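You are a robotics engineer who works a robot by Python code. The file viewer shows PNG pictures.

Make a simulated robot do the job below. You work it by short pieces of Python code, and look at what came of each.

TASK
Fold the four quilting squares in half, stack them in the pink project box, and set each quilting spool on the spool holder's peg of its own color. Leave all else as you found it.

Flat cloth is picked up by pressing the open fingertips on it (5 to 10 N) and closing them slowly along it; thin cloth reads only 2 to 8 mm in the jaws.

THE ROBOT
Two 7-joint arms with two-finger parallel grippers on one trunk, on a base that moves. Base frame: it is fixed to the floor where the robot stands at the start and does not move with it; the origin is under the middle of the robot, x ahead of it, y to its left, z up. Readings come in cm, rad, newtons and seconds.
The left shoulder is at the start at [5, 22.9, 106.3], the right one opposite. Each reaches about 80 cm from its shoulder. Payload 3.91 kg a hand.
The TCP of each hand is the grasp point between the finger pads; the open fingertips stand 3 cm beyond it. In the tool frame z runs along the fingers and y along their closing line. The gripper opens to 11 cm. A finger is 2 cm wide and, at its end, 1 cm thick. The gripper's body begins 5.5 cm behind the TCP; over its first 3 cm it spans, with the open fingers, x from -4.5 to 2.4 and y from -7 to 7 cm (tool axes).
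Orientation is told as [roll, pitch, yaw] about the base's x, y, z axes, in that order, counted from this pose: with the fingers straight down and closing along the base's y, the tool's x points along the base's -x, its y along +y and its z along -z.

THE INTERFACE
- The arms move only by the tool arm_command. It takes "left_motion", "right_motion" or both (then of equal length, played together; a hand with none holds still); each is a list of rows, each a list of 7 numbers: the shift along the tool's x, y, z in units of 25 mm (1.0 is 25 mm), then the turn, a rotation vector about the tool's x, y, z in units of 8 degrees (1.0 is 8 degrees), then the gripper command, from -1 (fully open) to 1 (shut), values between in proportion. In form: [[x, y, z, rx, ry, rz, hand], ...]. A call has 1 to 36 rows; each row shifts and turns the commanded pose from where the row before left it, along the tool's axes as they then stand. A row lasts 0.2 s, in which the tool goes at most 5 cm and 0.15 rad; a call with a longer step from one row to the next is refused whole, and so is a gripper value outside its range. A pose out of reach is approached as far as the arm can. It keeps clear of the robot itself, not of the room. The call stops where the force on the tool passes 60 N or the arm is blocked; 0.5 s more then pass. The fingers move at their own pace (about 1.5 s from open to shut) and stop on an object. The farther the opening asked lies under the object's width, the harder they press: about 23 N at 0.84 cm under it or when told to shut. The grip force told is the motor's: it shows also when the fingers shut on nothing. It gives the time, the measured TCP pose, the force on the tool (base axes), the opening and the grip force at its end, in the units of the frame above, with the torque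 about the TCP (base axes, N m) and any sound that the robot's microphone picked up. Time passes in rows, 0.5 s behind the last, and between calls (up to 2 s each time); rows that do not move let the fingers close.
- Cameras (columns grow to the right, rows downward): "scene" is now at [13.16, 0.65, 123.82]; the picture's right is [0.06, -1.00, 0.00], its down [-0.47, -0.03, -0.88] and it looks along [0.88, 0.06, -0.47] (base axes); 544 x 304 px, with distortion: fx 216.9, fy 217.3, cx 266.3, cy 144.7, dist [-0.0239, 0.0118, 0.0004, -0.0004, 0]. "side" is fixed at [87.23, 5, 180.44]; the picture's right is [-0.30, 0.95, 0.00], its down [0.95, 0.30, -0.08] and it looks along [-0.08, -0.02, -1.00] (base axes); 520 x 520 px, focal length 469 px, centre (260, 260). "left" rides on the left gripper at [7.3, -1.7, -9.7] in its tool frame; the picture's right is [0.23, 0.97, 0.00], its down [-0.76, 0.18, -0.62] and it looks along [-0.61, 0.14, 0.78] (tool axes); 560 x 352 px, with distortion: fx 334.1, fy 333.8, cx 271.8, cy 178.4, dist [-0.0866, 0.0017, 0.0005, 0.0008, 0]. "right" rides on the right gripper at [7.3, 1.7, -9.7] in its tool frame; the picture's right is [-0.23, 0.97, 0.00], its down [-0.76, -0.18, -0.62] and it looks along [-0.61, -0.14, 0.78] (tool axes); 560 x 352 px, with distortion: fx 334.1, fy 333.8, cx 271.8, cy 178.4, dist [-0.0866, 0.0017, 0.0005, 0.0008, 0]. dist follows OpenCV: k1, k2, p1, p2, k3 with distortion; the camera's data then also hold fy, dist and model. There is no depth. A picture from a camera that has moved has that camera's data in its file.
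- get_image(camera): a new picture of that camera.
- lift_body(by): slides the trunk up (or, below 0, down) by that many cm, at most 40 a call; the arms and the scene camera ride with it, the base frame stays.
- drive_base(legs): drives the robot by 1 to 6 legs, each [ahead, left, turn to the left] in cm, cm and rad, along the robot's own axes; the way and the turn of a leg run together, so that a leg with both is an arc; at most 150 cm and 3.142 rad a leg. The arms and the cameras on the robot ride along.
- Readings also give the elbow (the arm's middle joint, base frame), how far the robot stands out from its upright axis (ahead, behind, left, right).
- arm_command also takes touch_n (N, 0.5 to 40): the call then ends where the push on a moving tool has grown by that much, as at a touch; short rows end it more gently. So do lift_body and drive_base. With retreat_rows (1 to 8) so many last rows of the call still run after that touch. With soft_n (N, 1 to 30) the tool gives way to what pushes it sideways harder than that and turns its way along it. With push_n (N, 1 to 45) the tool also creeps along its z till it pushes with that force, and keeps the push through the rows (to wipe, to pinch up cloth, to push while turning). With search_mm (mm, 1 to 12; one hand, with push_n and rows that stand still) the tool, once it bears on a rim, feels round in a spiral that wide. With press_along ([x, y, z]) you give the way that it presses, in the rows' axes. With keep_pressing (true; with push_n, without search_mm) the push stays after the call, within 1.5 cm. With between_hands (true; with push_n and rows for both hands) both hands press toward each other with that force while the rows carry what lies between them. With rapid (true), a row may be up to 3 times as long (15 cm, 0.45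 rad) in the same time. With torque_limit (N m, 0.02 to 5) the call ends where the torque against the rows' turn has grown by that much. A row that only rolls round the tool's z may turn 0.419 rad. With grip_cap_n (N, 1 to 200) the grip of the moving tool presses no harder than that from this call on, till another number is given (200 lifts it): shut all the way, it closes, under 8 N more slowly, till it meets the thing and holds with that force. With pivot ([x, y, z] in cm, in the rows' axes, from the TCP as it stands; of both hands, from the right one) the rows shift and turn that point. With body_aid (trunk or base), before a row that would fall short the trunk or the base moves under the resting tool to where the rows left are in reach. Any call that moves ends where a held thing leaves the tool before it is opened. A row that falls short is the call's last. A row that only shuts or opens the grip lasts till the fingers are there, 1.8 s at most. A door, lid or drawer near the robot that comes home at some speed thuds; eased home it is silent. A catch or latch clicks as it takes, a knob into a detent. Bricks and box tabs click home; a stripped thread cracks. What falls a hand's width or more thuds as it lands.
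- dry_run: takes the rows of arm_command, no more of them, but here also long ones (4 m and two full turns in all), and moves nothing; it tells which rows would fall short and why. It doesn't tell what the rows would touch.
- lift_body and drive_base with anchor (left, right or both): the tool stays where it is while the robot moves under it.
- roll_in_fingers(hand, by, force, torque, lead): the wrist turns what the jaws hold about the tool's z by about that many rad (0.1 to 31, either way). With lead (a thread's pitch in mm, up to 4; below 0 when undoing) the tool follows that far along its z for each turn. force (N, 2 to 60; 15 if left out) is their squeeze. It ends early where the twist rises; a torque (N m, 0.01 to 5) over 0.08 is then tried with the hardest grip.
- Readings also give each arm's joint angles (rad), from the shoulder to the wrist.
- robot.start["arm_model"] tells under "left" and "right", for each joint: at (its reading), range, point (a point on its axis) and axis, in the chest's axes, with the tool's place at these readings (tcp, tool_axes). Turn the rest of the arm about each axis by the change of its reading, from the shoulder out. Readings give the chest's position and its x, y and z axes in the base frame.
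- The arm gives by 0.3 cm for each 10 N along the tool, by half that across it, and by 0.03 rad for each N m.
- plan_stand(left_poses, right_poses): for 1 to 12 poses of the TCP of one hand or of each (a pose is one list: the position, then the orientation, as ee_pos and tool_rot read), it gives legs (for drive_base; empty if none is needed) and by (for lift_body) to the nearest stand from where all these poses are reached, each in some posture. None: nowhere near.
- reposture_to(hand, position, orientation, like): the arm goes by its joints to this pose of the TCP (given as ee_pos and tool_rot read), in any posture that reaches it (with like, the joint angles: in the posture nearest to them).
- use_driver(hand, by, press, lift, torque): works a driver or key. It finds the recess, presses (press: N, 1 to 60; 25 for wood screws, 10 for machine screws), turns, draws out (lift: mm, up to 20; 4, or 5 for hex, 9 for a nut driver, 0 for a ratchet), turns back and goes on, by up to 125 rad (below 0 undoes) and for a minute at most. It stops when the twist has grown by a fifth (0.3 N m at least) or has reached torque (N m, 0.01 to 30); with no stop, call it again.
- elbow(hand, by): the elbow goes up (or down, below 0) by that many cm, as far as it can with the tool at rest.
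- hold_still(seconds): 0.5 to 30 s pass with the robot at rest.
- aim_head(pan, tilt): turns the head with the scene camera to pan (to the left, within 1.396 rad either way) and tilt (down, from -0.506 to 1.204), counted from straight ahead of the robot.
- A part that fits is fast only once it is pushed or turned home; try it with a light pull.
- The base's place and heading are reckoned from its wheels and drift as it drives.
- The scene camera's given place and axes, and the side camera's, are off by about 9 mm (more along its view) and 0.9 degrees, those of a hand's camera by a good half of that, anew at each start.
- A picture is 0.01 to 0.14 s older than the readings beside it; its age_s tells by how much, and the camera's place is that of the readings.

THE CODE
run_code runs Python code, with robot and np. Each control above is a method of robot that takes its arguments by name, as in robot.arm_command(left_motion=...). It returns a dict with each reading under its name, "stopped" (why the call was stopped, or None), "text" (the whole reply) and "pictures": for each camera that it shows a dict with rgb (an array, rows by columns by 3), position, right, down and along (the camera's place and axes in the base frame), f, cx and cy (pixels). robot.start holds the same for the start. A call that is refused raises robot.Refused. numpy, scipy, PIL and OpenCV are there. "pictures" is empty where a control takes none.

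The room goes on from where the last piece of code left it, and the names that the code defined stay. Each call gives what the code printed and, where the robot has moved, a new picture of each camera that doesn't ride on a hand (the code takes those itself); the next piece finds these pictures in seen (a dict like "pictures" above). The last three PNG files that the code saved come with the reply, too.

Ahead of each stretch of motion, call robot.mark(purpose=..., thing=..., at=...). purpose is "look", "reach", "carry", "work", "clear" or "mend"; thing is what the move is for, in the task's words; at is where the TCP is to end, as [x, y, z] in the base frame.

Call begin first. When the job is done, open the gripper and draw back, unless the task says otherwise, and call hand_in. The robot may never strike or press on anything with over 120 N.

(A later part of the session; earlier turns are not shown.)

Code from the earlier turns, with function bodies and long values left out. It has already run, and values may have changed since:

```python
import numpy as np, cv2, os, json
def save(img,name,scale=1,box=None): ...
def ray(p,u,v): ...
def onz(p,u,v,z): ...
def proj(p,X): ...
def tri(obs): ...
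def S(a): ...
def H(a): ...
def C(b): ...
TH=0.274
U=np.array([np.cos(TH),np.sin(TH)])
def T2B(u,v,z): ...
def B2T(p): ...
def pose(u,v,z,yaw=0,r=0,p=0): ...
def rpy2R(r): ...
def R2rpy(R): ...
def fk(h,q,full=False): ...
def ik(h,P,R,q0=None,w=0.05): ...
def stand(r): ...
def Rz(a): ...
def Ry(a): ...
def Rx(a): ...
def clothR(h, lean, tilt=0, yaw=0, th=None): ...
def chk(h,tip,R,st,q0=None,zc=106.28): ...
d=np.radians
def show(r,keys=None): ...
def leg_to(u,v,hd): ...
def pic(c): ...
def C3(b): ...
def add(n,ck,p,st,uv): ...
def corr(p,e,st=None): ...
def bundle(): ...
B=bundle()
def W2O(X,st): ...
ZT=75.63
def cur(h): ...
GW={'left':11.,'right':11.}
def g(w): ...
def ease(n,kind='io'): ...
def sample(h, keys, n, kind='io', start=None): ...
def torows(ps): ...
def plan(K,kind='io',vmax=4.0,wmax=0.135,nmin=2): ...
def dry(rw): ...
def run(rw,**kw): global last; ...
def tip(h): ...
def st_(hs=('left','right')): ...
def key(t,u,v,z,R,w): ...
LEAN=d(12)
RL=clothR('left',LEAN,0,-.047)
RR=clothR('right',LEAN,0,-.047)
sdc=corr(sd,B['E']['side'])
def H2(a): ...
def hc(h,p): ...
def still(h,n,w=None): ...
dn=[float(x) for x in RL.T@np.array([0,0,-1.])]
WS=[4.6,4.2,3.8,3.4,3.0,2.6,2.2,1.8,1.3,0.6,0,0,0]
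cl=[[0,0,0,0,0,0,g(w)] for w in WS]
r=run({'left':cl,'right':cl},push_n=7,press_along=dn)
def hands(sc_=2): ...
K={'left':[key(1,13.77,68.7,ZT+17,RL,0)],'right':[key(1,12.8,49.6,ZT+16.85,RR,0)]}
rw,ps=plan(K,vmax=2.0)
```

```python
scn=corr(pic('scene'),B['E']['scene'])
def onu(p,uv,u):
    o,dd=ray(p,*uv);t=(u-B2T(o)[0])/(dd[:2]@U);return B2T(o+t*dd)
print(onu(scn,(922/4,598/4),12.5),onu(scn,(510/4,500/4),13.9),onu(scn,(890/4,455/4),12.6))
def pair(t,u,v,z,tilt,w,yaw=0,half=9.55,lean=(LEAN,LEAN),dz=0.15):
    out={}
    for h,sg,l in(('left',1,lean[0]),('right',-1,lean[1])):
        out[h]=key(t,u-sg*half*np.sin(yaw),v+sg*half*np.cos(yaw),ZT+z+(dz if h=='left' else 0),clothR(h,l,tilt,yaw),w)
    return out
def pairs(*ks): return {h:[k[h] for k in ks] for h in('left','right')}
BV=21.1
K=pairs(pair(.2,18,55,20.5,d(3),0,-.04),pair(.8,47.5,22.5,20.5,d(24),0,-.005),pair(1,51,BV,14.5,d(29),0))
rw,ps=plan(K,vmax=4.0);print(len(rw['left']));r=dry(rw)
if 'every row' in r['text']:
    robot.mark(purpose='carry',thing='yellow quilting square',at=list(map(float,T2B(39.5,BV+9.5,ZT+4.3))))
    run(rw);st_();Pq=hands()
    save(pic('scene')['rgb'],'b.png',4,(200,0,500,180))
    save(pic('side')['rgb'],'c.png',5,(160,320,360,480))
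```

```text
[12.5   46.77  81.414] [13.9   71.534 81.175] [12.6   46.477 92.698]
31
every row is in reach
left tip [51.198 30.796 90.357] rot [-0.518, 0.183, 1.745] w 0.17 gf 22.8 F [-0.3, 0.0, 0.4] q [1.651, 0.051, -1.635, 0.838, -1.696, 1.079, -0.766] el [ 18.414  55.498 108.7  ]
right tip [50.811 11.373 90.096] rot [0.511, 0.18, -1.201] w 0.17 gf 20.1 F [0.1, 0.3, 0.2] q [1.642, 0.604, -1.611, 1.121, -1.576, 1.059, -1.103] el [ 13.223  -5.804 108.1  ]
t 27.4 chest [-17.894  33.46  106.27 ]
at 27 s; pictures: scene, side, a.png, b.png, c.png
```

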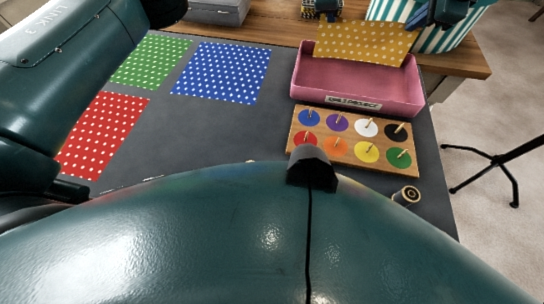

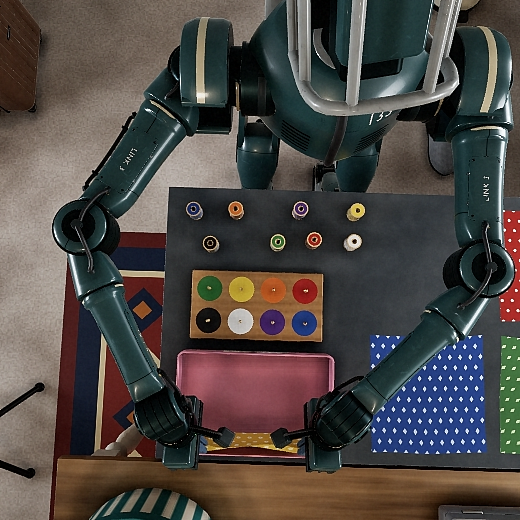

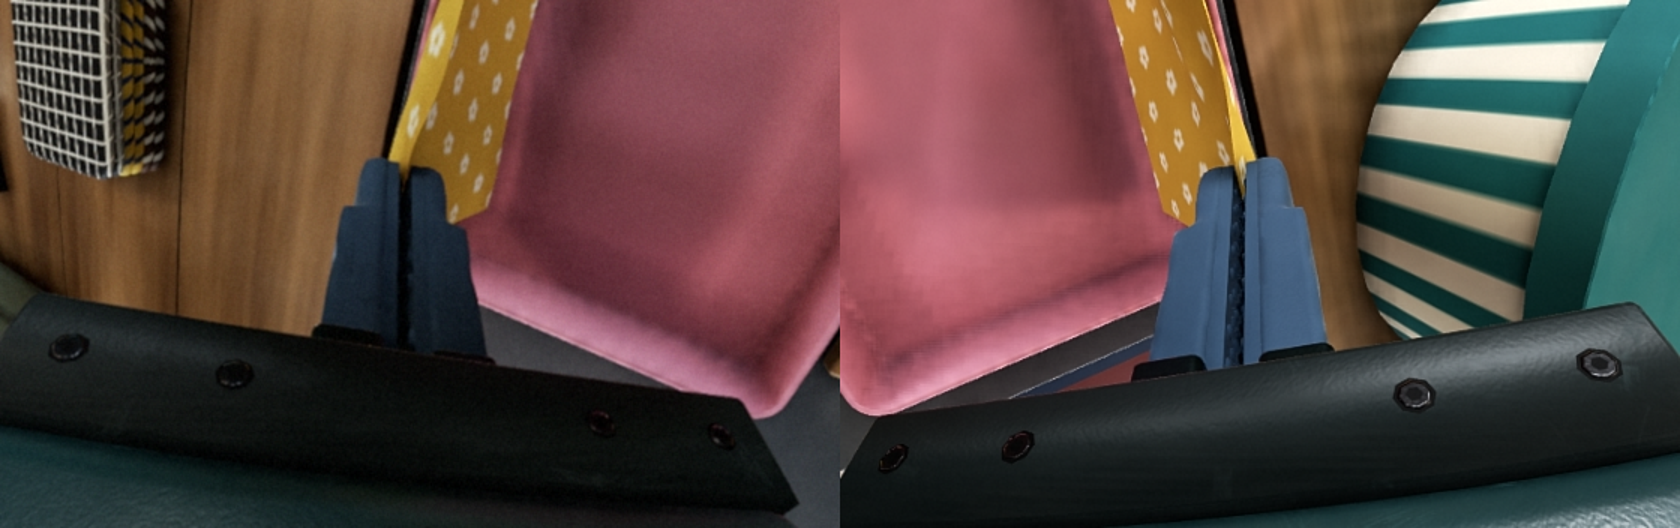

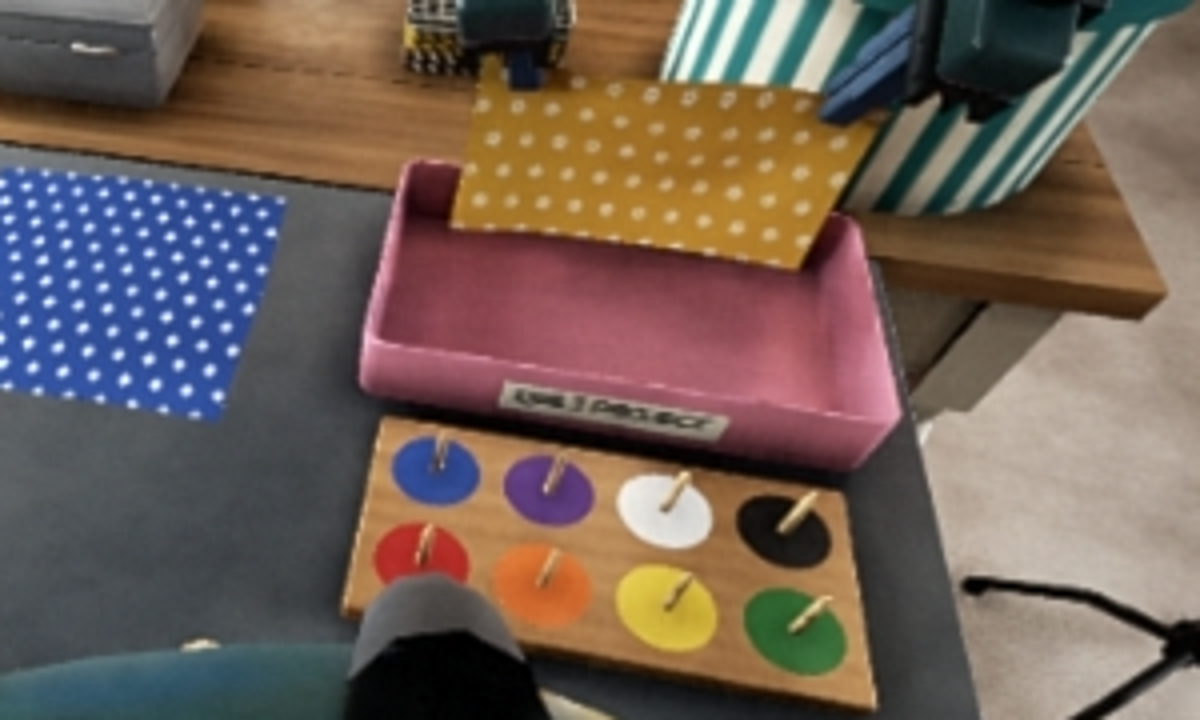

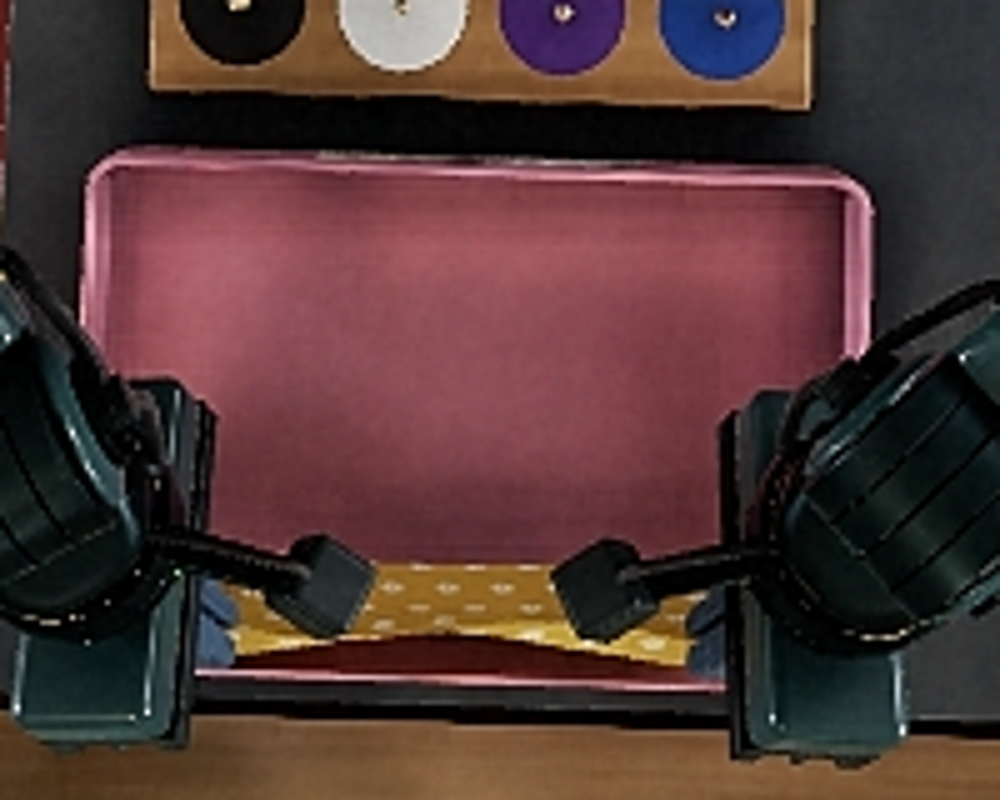

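```python
print(B2T(W2O(onz(sdc,250,432.4,ZT+3.3),B['ST'][0])))
def laykeys(z0=0,u0=39.6,yaw=0,bv=None,half=9.55):
    bv=BV if bv is None else bv
    return pairs(pair(.15,u0+11.2,bv,z0+12.2,d(28),0,yaw,half),pair(.55,u0+6.0,bv,z0+7.6,d(22),0,yaw,half),pair(1,u0,bv,z0+1.5,d(15),0,yaw,half))
rw,ps=plan(laykeys(),vmax=1.6);print(len(rw['left']));r=dry(rw)
if 'every row' in r['text']:
    run(rw);st_();Pq=hands()
    save(pic('scene')['rgb'],'b.png',4,(200,0,500,180))
    save(pic('side')['rgb'],'c.png',5,(160,320,360,480))
```

```text
[51.245 20.287 78.93 ]
16
every row is in reach
left tip [39.619 30.583 77.268] rot [-0.269, 0.204, 1.791] w 0.17 gf 23.1 F [-0.3, 0.3, 0.4] q [1.503, 0.195, -1.747, 1.248, -1.716, 1.061, -0.476] el [ 18.121  60.036 104.01 ]
right tip [39.564 11.505 77.101] rot [0.271, 0.206, -1.237] w 0.17 gf 19.6 F [0.1, 0.3, 0.0] q [1.478, 0.778, -1.702, 1.464, -1.611, 1.03, -0.923] el [  9.908 -10.17  104.   ]
t 31.7 chest [-17.901  33.472 106.42 ]
at 32 s; pictures: scene, side, a.png, b.png, c.png
```

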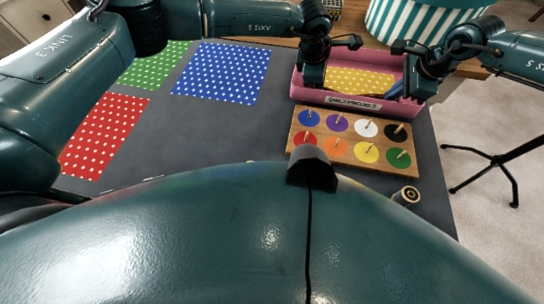

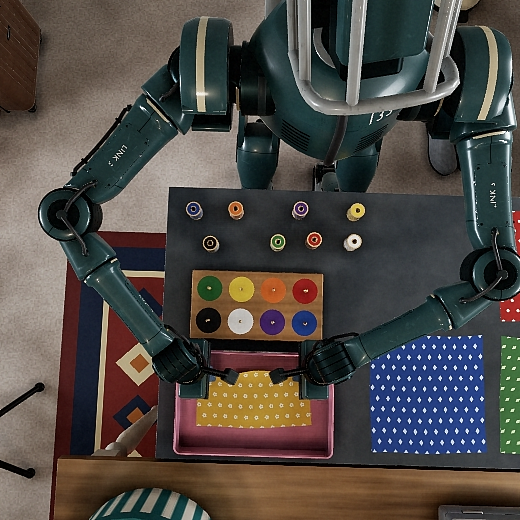

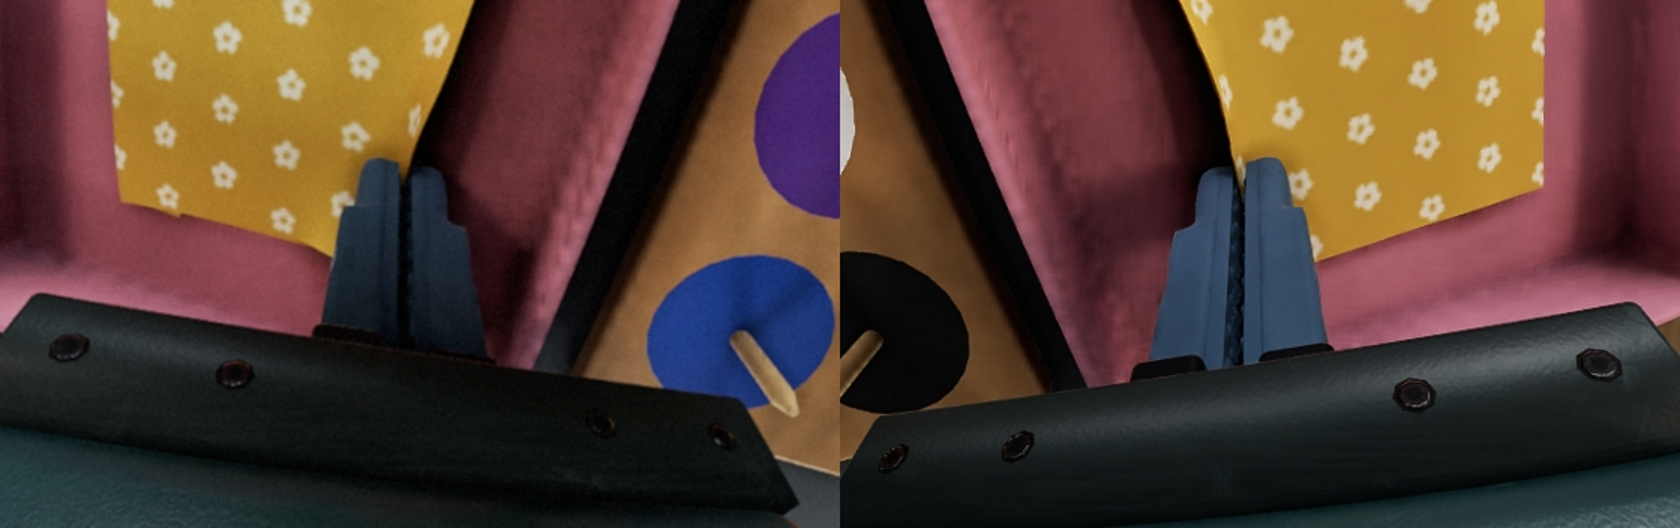

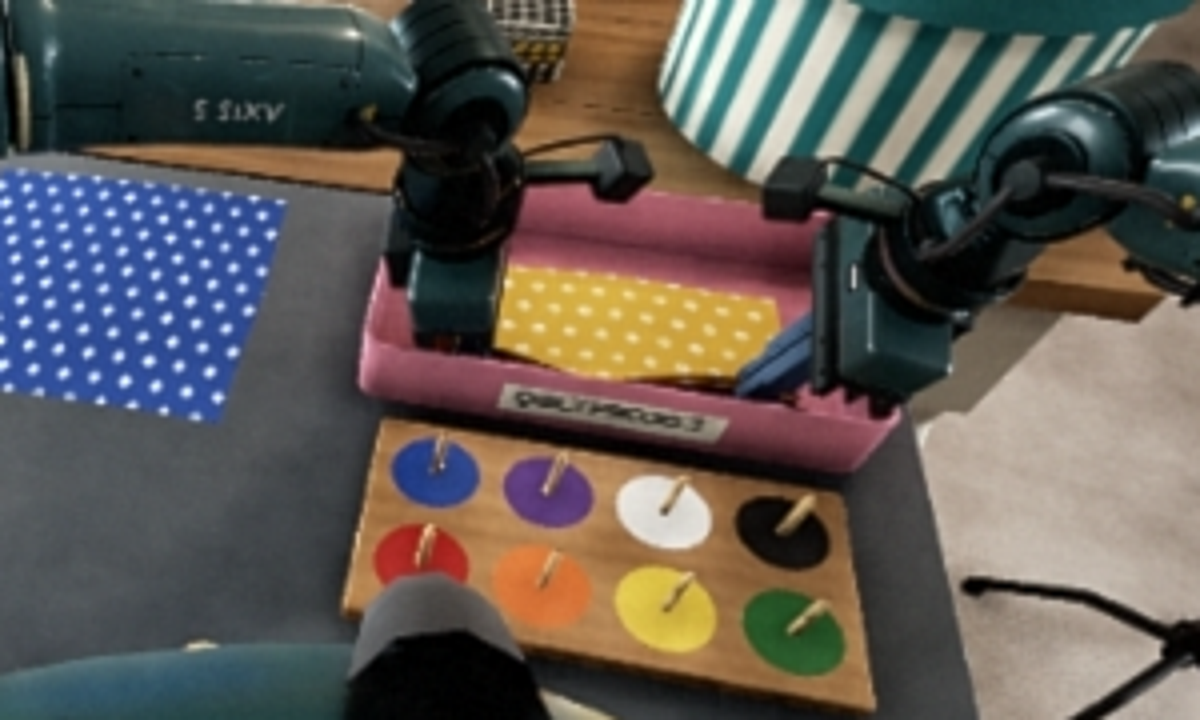

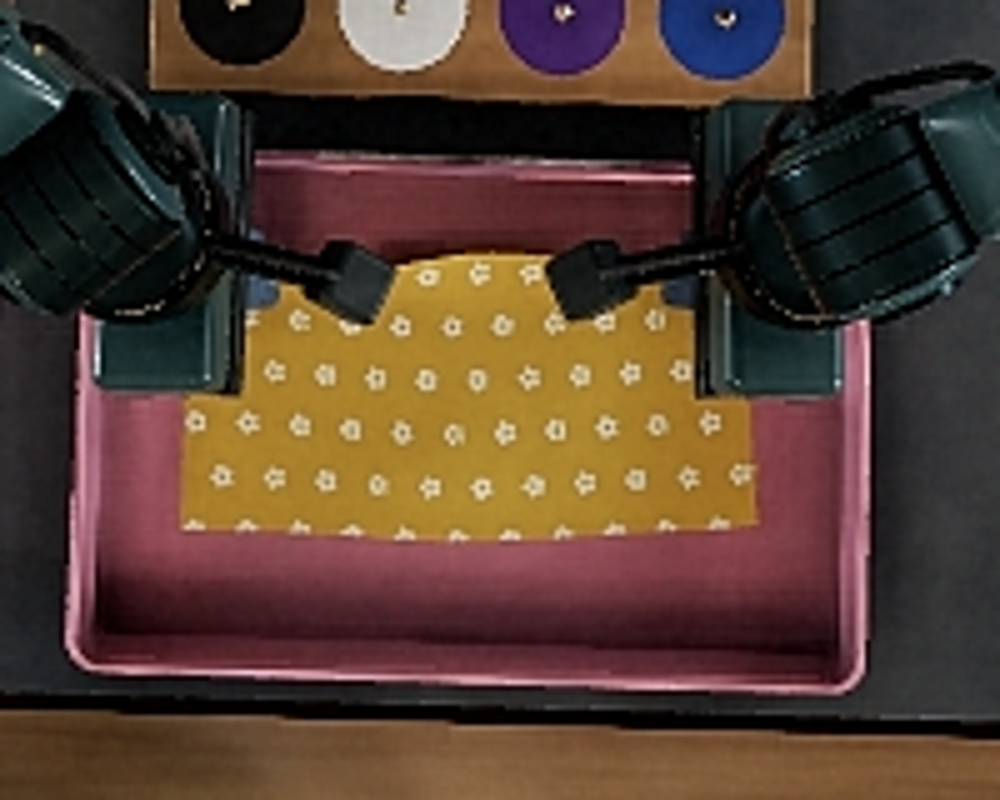

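```python
def release(z0=0,u0=39.6,yaw=0,bv=None,half=9.55,zend=10.5):
    bv=BV if bv is None else bv
    K=pairs(pair(.4,u0+.3,bv,z0+4.5,d(9),2.8,yaw,half),pair(1,u0+1.5,bv,zend,d(2),5,yaw,half))
    w0=dict(GW)
    for h in GW: GW[h]=2.4
    rw,ps=plan(K,vmax=2.2);GW.update(w0)
    rw={h:still(h,3,2.4)+rw[h] for h in rw}
    robot.mark(purpose='clear',thing='quilting square in the project box',at=list(map(float,K['left'][-1][1])))
    return run(rw)
def boxpics():
    Pq=hands()
    save(pic('scene')['rgb'],'b.png',4,(200,0,500,180))
    save(pic('side')['rgb'],'c.png',5,(160,320,360,480));return Pq
release();st_();Pq=boxpics()
print('slip',[B2T(W2O(onz(sdc,u,v,2),B['ST'][0])) for u,v in[(425,125),(428,160),(445,175),(470,174)]])
```

```text
left tip [41.113 30.706 86.275] rot [-0.035, 0.206, 1.833] w 5.08 gf 0.0 F [0.2, -0.1, -0.1] q [1.607, 0.058, -1.593, 0.864, -1.412, 1.405, -0.77] el [ 18.458  55.693 107.51 ]
right tip [41.077 11.63  86.094] rot [0.033, 0.204, -1.292] w 4.83 gf 0.0 F [0.2, 0.2, -0.1] q [1.62, 0.604, -1.621, 1.129, -1.361, 1.44, -1.073] el [ 13.225  -5.795 107.61 ]
t 34.9 chest [-17.901  33.472 106.43 ]
slip [array([-47.49 ,  85.814,   2.   ]), array([-33.363,  86.851,   2.   ]), array([-27.521,  93.444,   2.   ]), array([-28.161, 103.247,   2.   ])]
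at 35 s; pictures: scene, side, a.png, b.png, c.png
```

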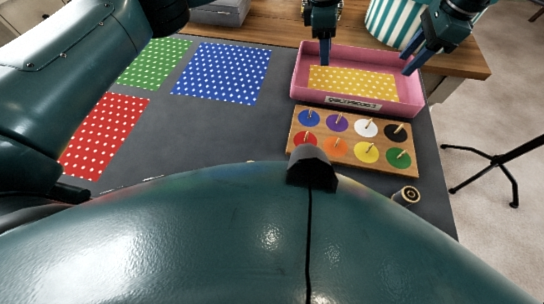

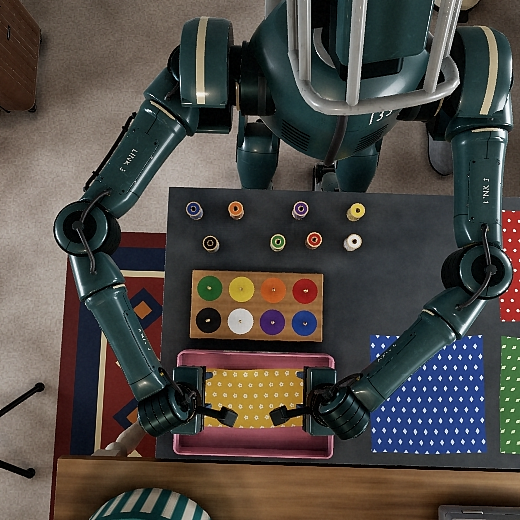

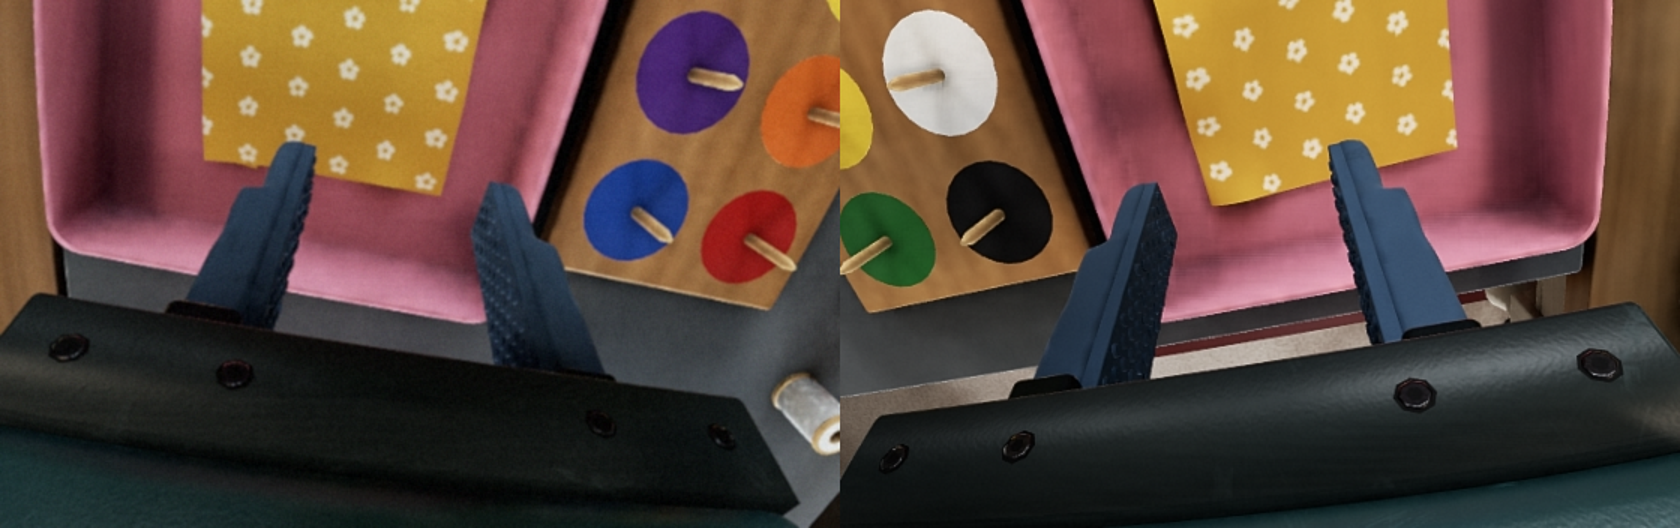

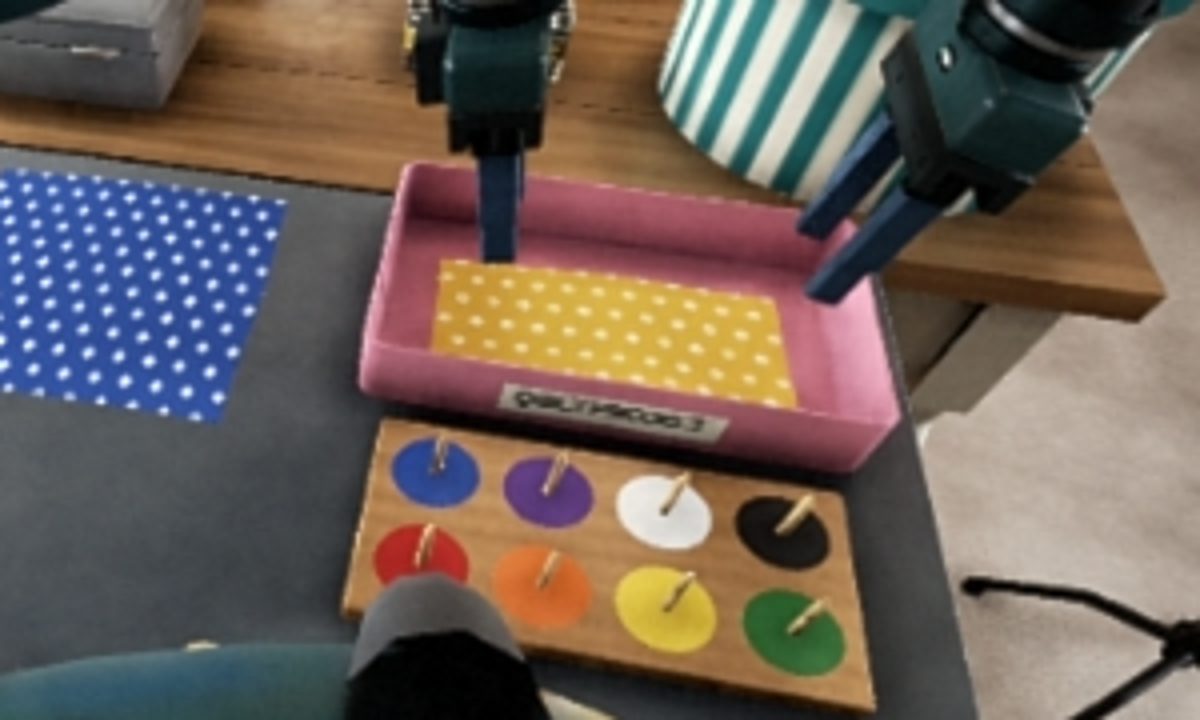

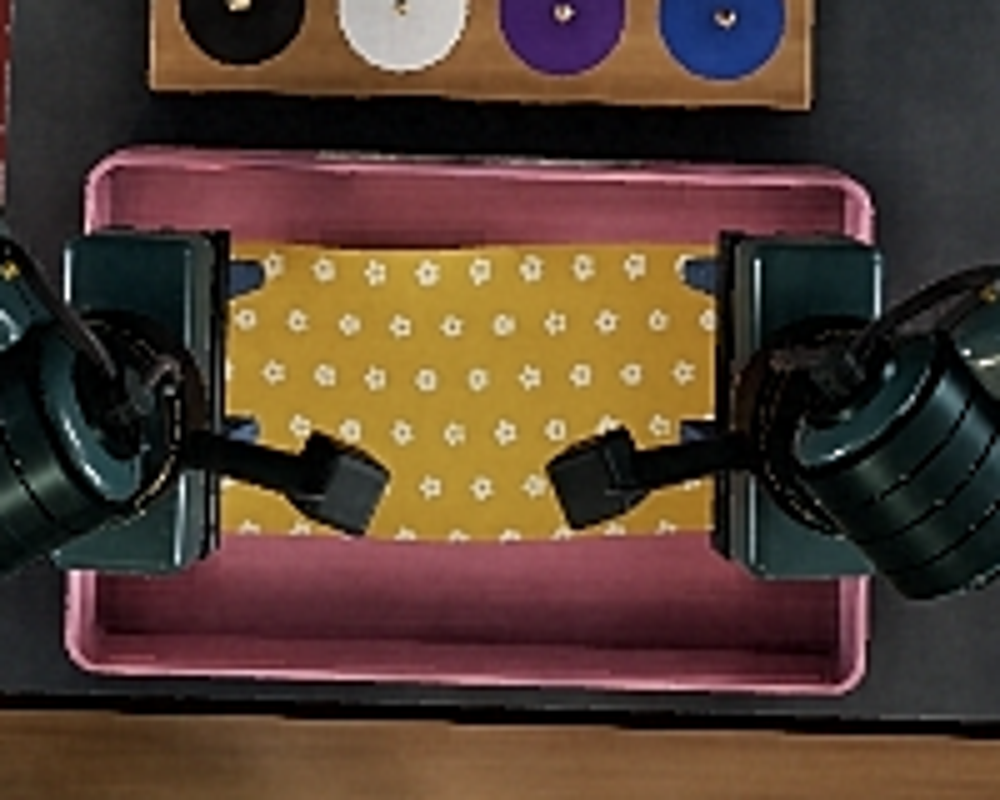

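```python
robot.mark(purpose='reach',thing='blue quilting square',at=list(map(float,T2B(42.4,68.7,ZT+3))))
lg=leg_to(-17.3,57,0);print(lg)
last=robot.drive_base(legs=[lg]);print(last['stopped'],B2T(last['robot x, y, heading'][:2]),last['robot x, y, heading'][2]-TH)
K=pairs(pair(.7,42.3,58.2,8.5,0,5,.02),pair(1,42.5,59.1,4,0,5,.02))
rw,ps=plan(K,vmax=3.5);print(len(rw['left']));r=dry(rw)
if 'every row' in r['text']:
    run(rw);st_();Pq=hands()
```

```text
[0.7554387235700264, 23.405481898505926, 0.013000000000000012]
None [-17.1    56.463   0.   ] 0.011999999999999955
9
every row is in reach
left tip [42.325 68.712 79.803] rot [0.002, 0.206, 1.868] w 5.08 gf 0.0 F [0.3, 0.1, 0.5] q [1.496, 0.38, -1.606, 1.019, -1.431, 1.358, -0.939] el [ 16.996  89.334 104.1  ]
right tip [42.708 49.623 79.695] rot [0.006, 0.208, -1.276] w 4.83 gf 0.1 F [0.3, 0.3, 0.3] q [1.506, 0.265, -1.639, 0.946, -1.407, 1.335, -0.93] el [ 18.37   27.661 104.3  ]
t 40.4 chest [-17.181  56.507 106.42 ]
at 40 s; pictures: scene, side, a.png
```

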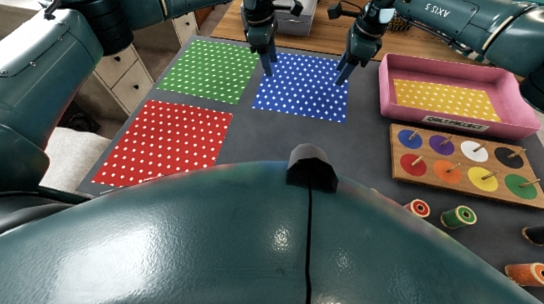

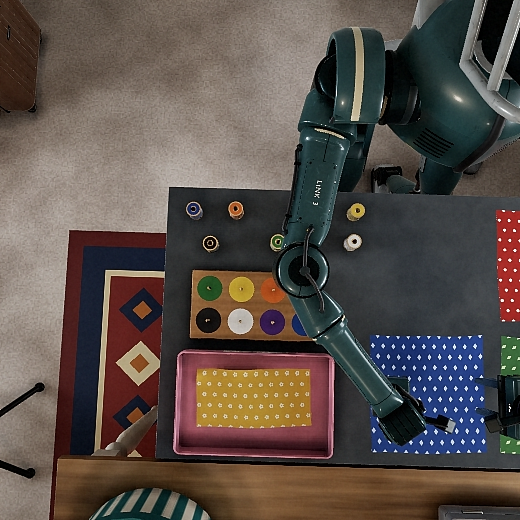

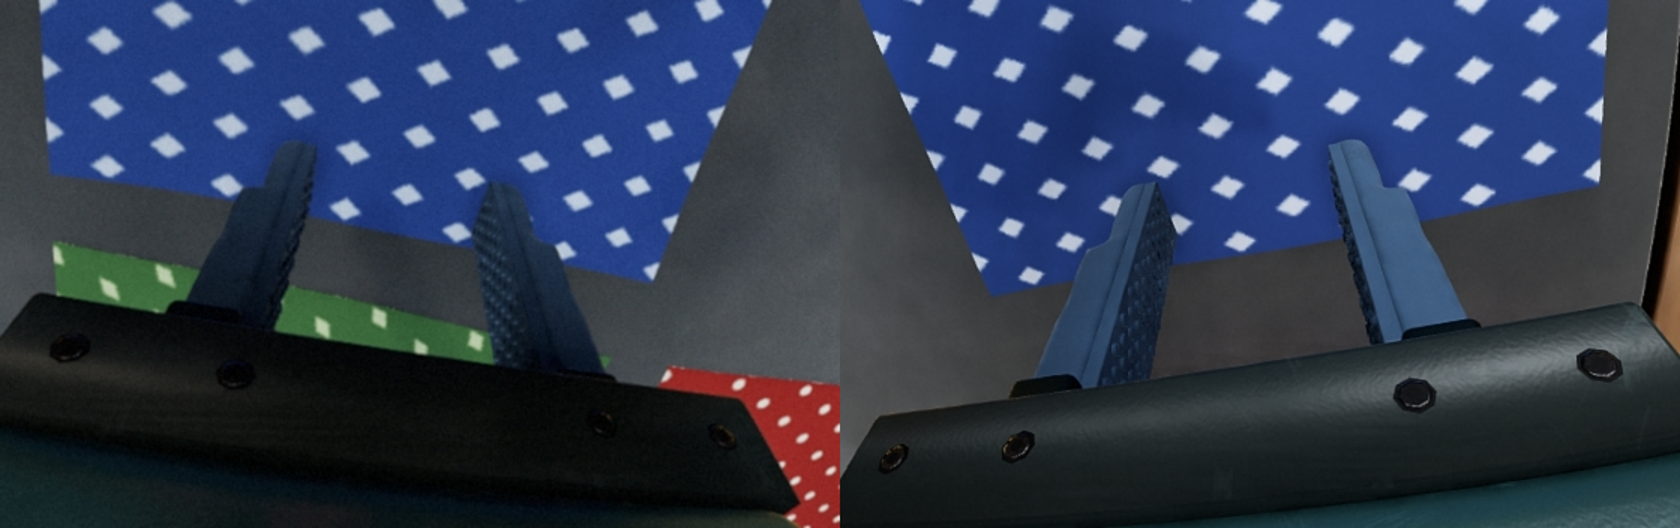

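```python
def H15(a,h): return ((a[0]-(840 if h=='right' else 0))/1.5-.17,a[1]/1.5-.17)
def midline(Pq,Lp,Rp):
    M={}
    for h,pts in(('left',Lp),('right',Rp)):
        X=[B2T(onz(hc(h,Pq[h]),*H15(a,h),ZT+.1)) for a in pts];M[h]=(X[0]+X[1])/2;print(h,X,M[h],np.linalg.norm(X[0]-X[1]))
    c=(M['left']+M['right'])/2;dd=M['left']-M['right']
    return c[0],c[1],float(np.arctan2(-dd[0],dd[1]))
u,v,yaw=midline(Pq,[(51,174),(654,283)],[(1599,185),(991,296)]);print(u,v,yaw)
def pinch(u,v,yaw,thing,lean=(LEAN,LEAN),half=9.55):
    K=pairs(pair(1,u,v,.85,0,5,yaw,half,lean))
    rw,ps=plan(K,vmax=1.3);run(rw)
    robot.mark(purpose='work',thing=thing,at=list(map(float,K['left'][-1][1])))
    lm=(lean[0]+lean[1])/2;dn=[-float(np.sin(lm)),0,float(np.cos(lm))]
    r=run({h:still(h,5) for h in('left','right')},push_n=7,press_along=dn);st_();print(r['left_ft_torque'],r['right_ft_torque'])
    if min(r['left_contact_force'][2],r['right_contact_force'][2])<4.5: print('not pressing yet');return False
    r=run({'left':cl,'right':cl},push_n=7,press_along=dn);st_();return True
cl=[[0,0,0,0,0,0,g(w)] for w in [4.6,4.2,3.8,3.4,3.0,2.6,2.2,1.8,1.3,0.6,0]]
if abs(u-42.5)<1.5 and abs(v-59.1)<1.5:
    pinch(u,v+.1,yaw,'blue quilting square');Pq=hands()
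    save(pic('scene')['rgb'],'b.png',4,(150,0,450,180))
```

```text
left [array([55.056, 72.138, 75.73 ]), array([29.816, 71.645, 75.73 ])] [42.436 71.891 75.73 ] 25.244401966901503
right [array([55.272, 46.137, 75.73 ]), array([30.157, 45.664, 75.73 ])] [42.714 45.901 75.73 ] 25.120025234458502
42.57519237057621 58.89613451487783 0.010715368865271023
left tip [42.475 68.522 76.329] rot [-0.005, 0.215, 1.848] w 4.87 gf 2.0 F [-0.6, 0.4, 7.0] q [1.433, 0.358, -1.614, 0.972, -1.447, 1.3, -0.99] el [ 17.012  88.612 102.29 ]
right tip [42.763 49.398 76.105] rot [0.002, 0.208, -1.285] w 4.83 gf 0.2 F [-0.1, -0.6, 6.9] q [1.445, 0.248, -1.651, 0.899, -1.426, 1.285, -0.955] el [ 18.315  28.206 102.48 ]
t 42.8 chest [-17.288  56.495 106.45 ]
[0.0, 0.06, 0.02] [-0.09, 0.03, 0.02]
left tip [42.44  68.435 76.37 ] rot [-0.007, 0.217, 1.852] w 0.17 gf 23.0 F [0.1, -0.9, 7.9] q [1.433, 0.36, -1.613, 0.977, -1.449, 1.295, -0.983] el [ 17.029  88.711 102.3  ]
right tip [42.68  49.476 76.117] rot [-0.005, 0.211, -1.288] w 0.17 gf 22.7 F [-0.9, -0.5, 5.7] q [1.443, 0.246, -1.648, 0.892, -1.421, 1.29, -0.958] el [ 18.333  28.305 102.38 ]
t 47.9 chest [-17.279  56.493 106.44 ]
at 48 s; pictures: scene, side, a.png, b.png
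```

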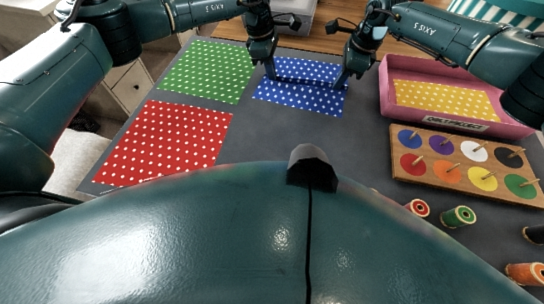

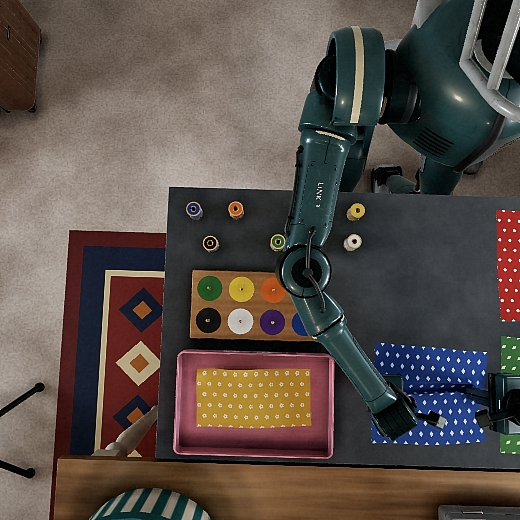

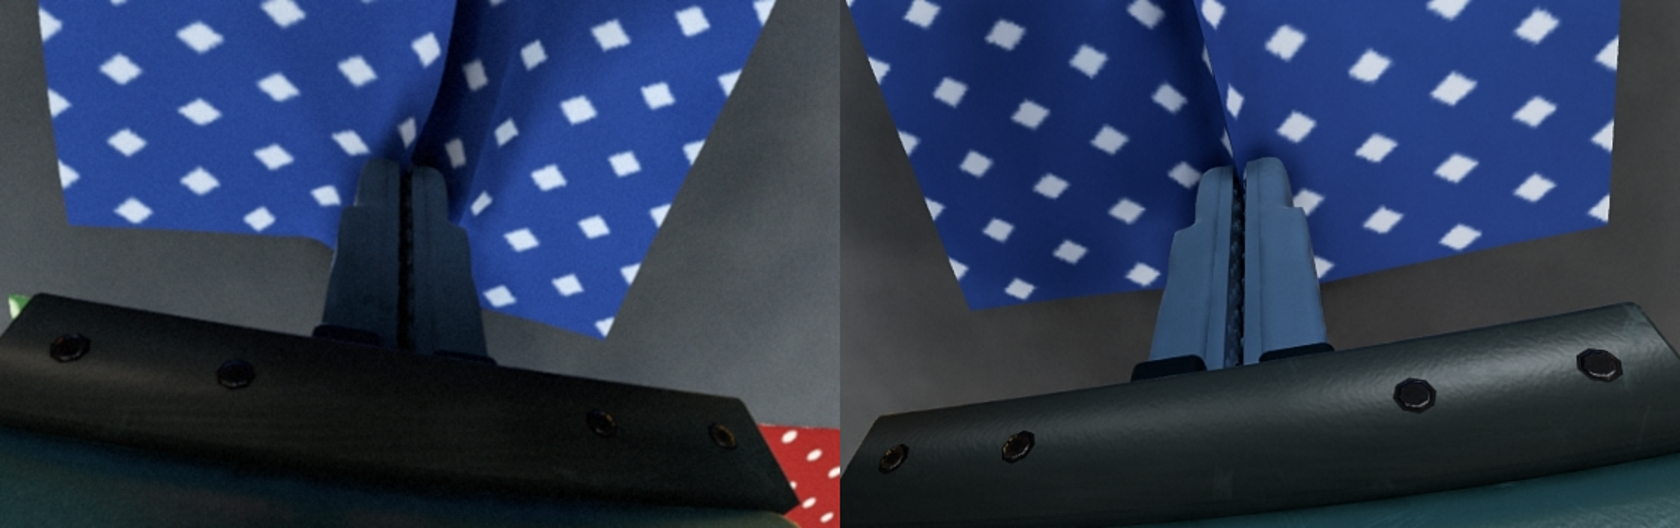

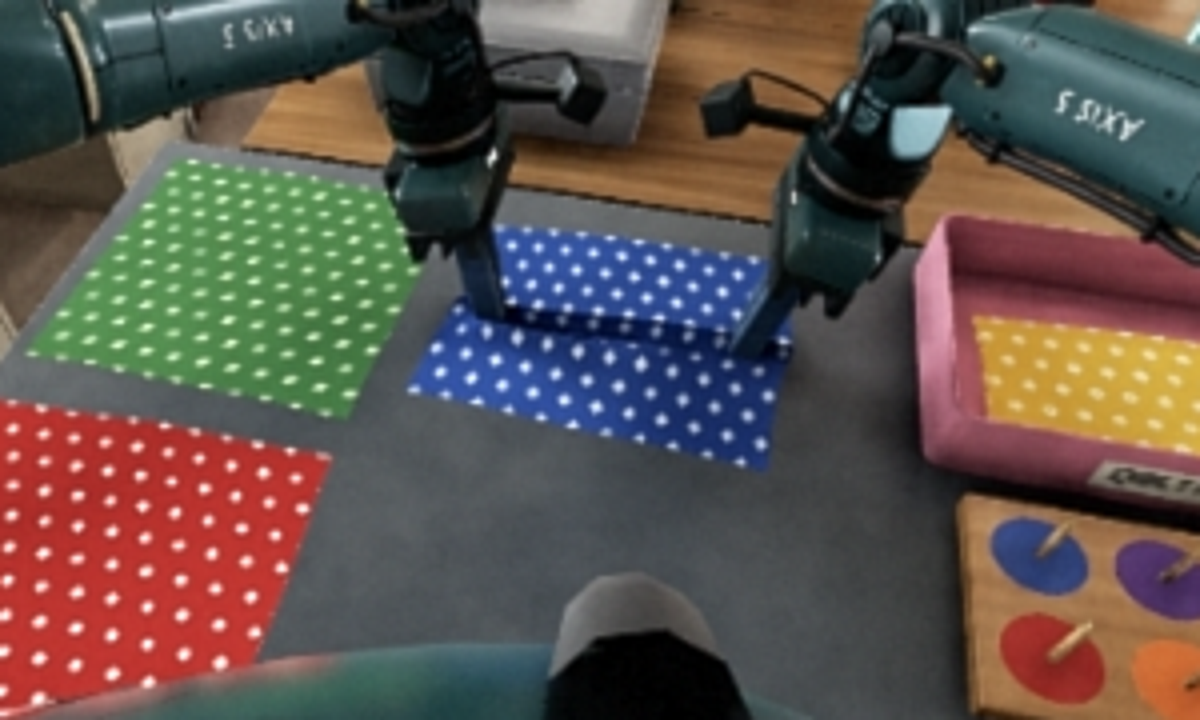

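```python
K=pairs(pair(.55,u,v+.1,12,0,0,yaw),pair(1,u+2.5,v-3,20.5,d(14),0,yaw))
rw,ps=plan(K,vmax=2.4);print(len(rw['left']));r=dry(rw)
if 'every row' in r['text']:
    robot.mark(purpose='work',thing='blue quilting square',at=list(map(float,K['left'][-1][1])))
    run(rw);st_();Pq=hands()
    save(pic('scene')['rgb'],'b.png',4,(150,0,450,180))
```

```text
12
every row is in reach
left tip [45.067 65.391 95.855] rot [-0.242, 0.199, 1.804] w 0.17 gf 22.6 F [0.6, -2.4, 0.4] q [1.744, 0.351, -1.527, 1.093, -1.482, 1.424, -0.84] el [ 16.955  88.41  111.7  ]
right tip [45.225 46.349 95.725] rot [0.251, 0.206, -1.234] w 0.17 gf 22.5 F [-0.3, 2.5, -0.2] q [1.754, 0.414, -1.553, 1.131, -1.456, 1.401, -0.873] el [ 16.797  23.211 111.81 ]
t 50.8 chest [-17.181  56.507 106.43 ]
at 51 s; pictures: scene, side, a.png, b.png
```

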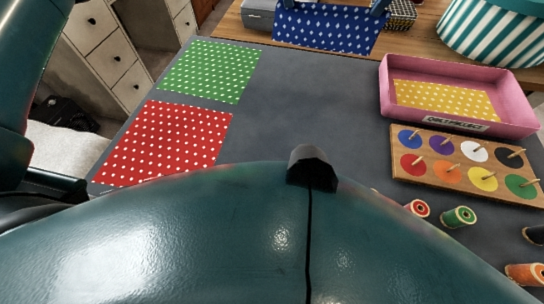

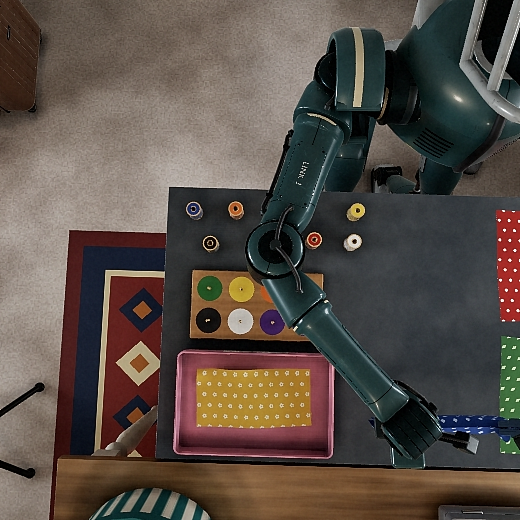

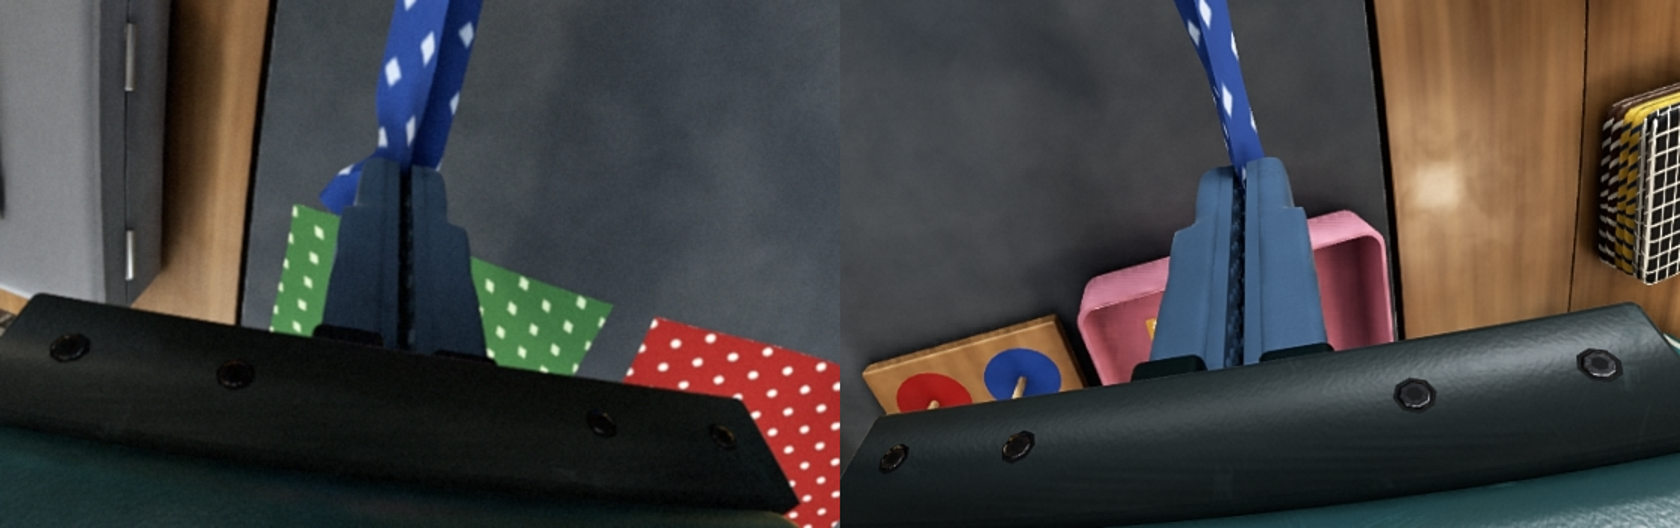

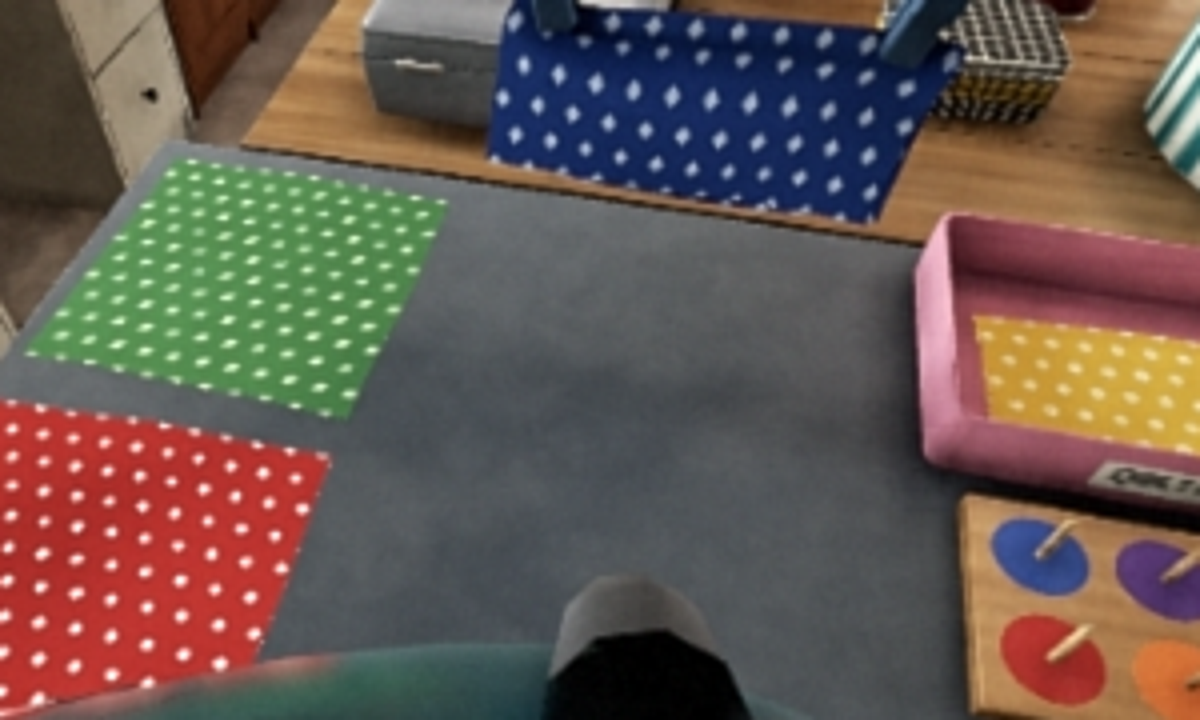

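```python
robot.mark(purpose='carry',thing='blue quilting square',at=list(map(float,T2B(39.5,BV+9.5,ZT+4.7))))
lg=leg_to(-17.3,35,0);print(lg)
last=robot.drive_base(legs=[lg]);print(last['stopped'],B2T(last['robot x, y, heading'][:2]),last['robot x, y, heading'][2]-TH)
K=pairs(pair(.7,49.8,21.8,20,d(26),0,0,9.4),pair(1,51,BV,15,d(29),0,0,9.35))
rw,ps=plan(K,vmax=3.0);print(len(rw['left']));r=dry(rw)
if 'every row' in r['text'] and not last['stopped']:
    run(rw);st_();Pq=boxpics()
```

```text
[-0.3372493449907905, -21.490606460084468, -0.011999999999999955]
None [-17.375  34.862   0.   ] -0.0010000000000000009
10
every row is in reach
left tip [50.927 30.417 90.834] rot [-0.515, 0.185, 1.738] w 0.17 gf 23.3 F [-0.3, 0.1, 0.6] q [1.651, 0.005, -1.618, 0.822, -1.709, 1.094, -0.754] el [ 18.685  55.723 108.8  ]
right tip [50.969 11.903 90.654] rot [0.515, 0.185, -1.194] w 0.17 gf 23.1 F [0.3, 0.4, 0.2] q [1.614, 0.649, -1.546, 1.155, -1.607, 1.089, -1.114] el [ 13.331  -5.419 107.6  ]
t 56.4 chest [-17.357  34.815 106.42 ]
at 57 s; pictures: scene, side, a.png, b.png, c.png
```

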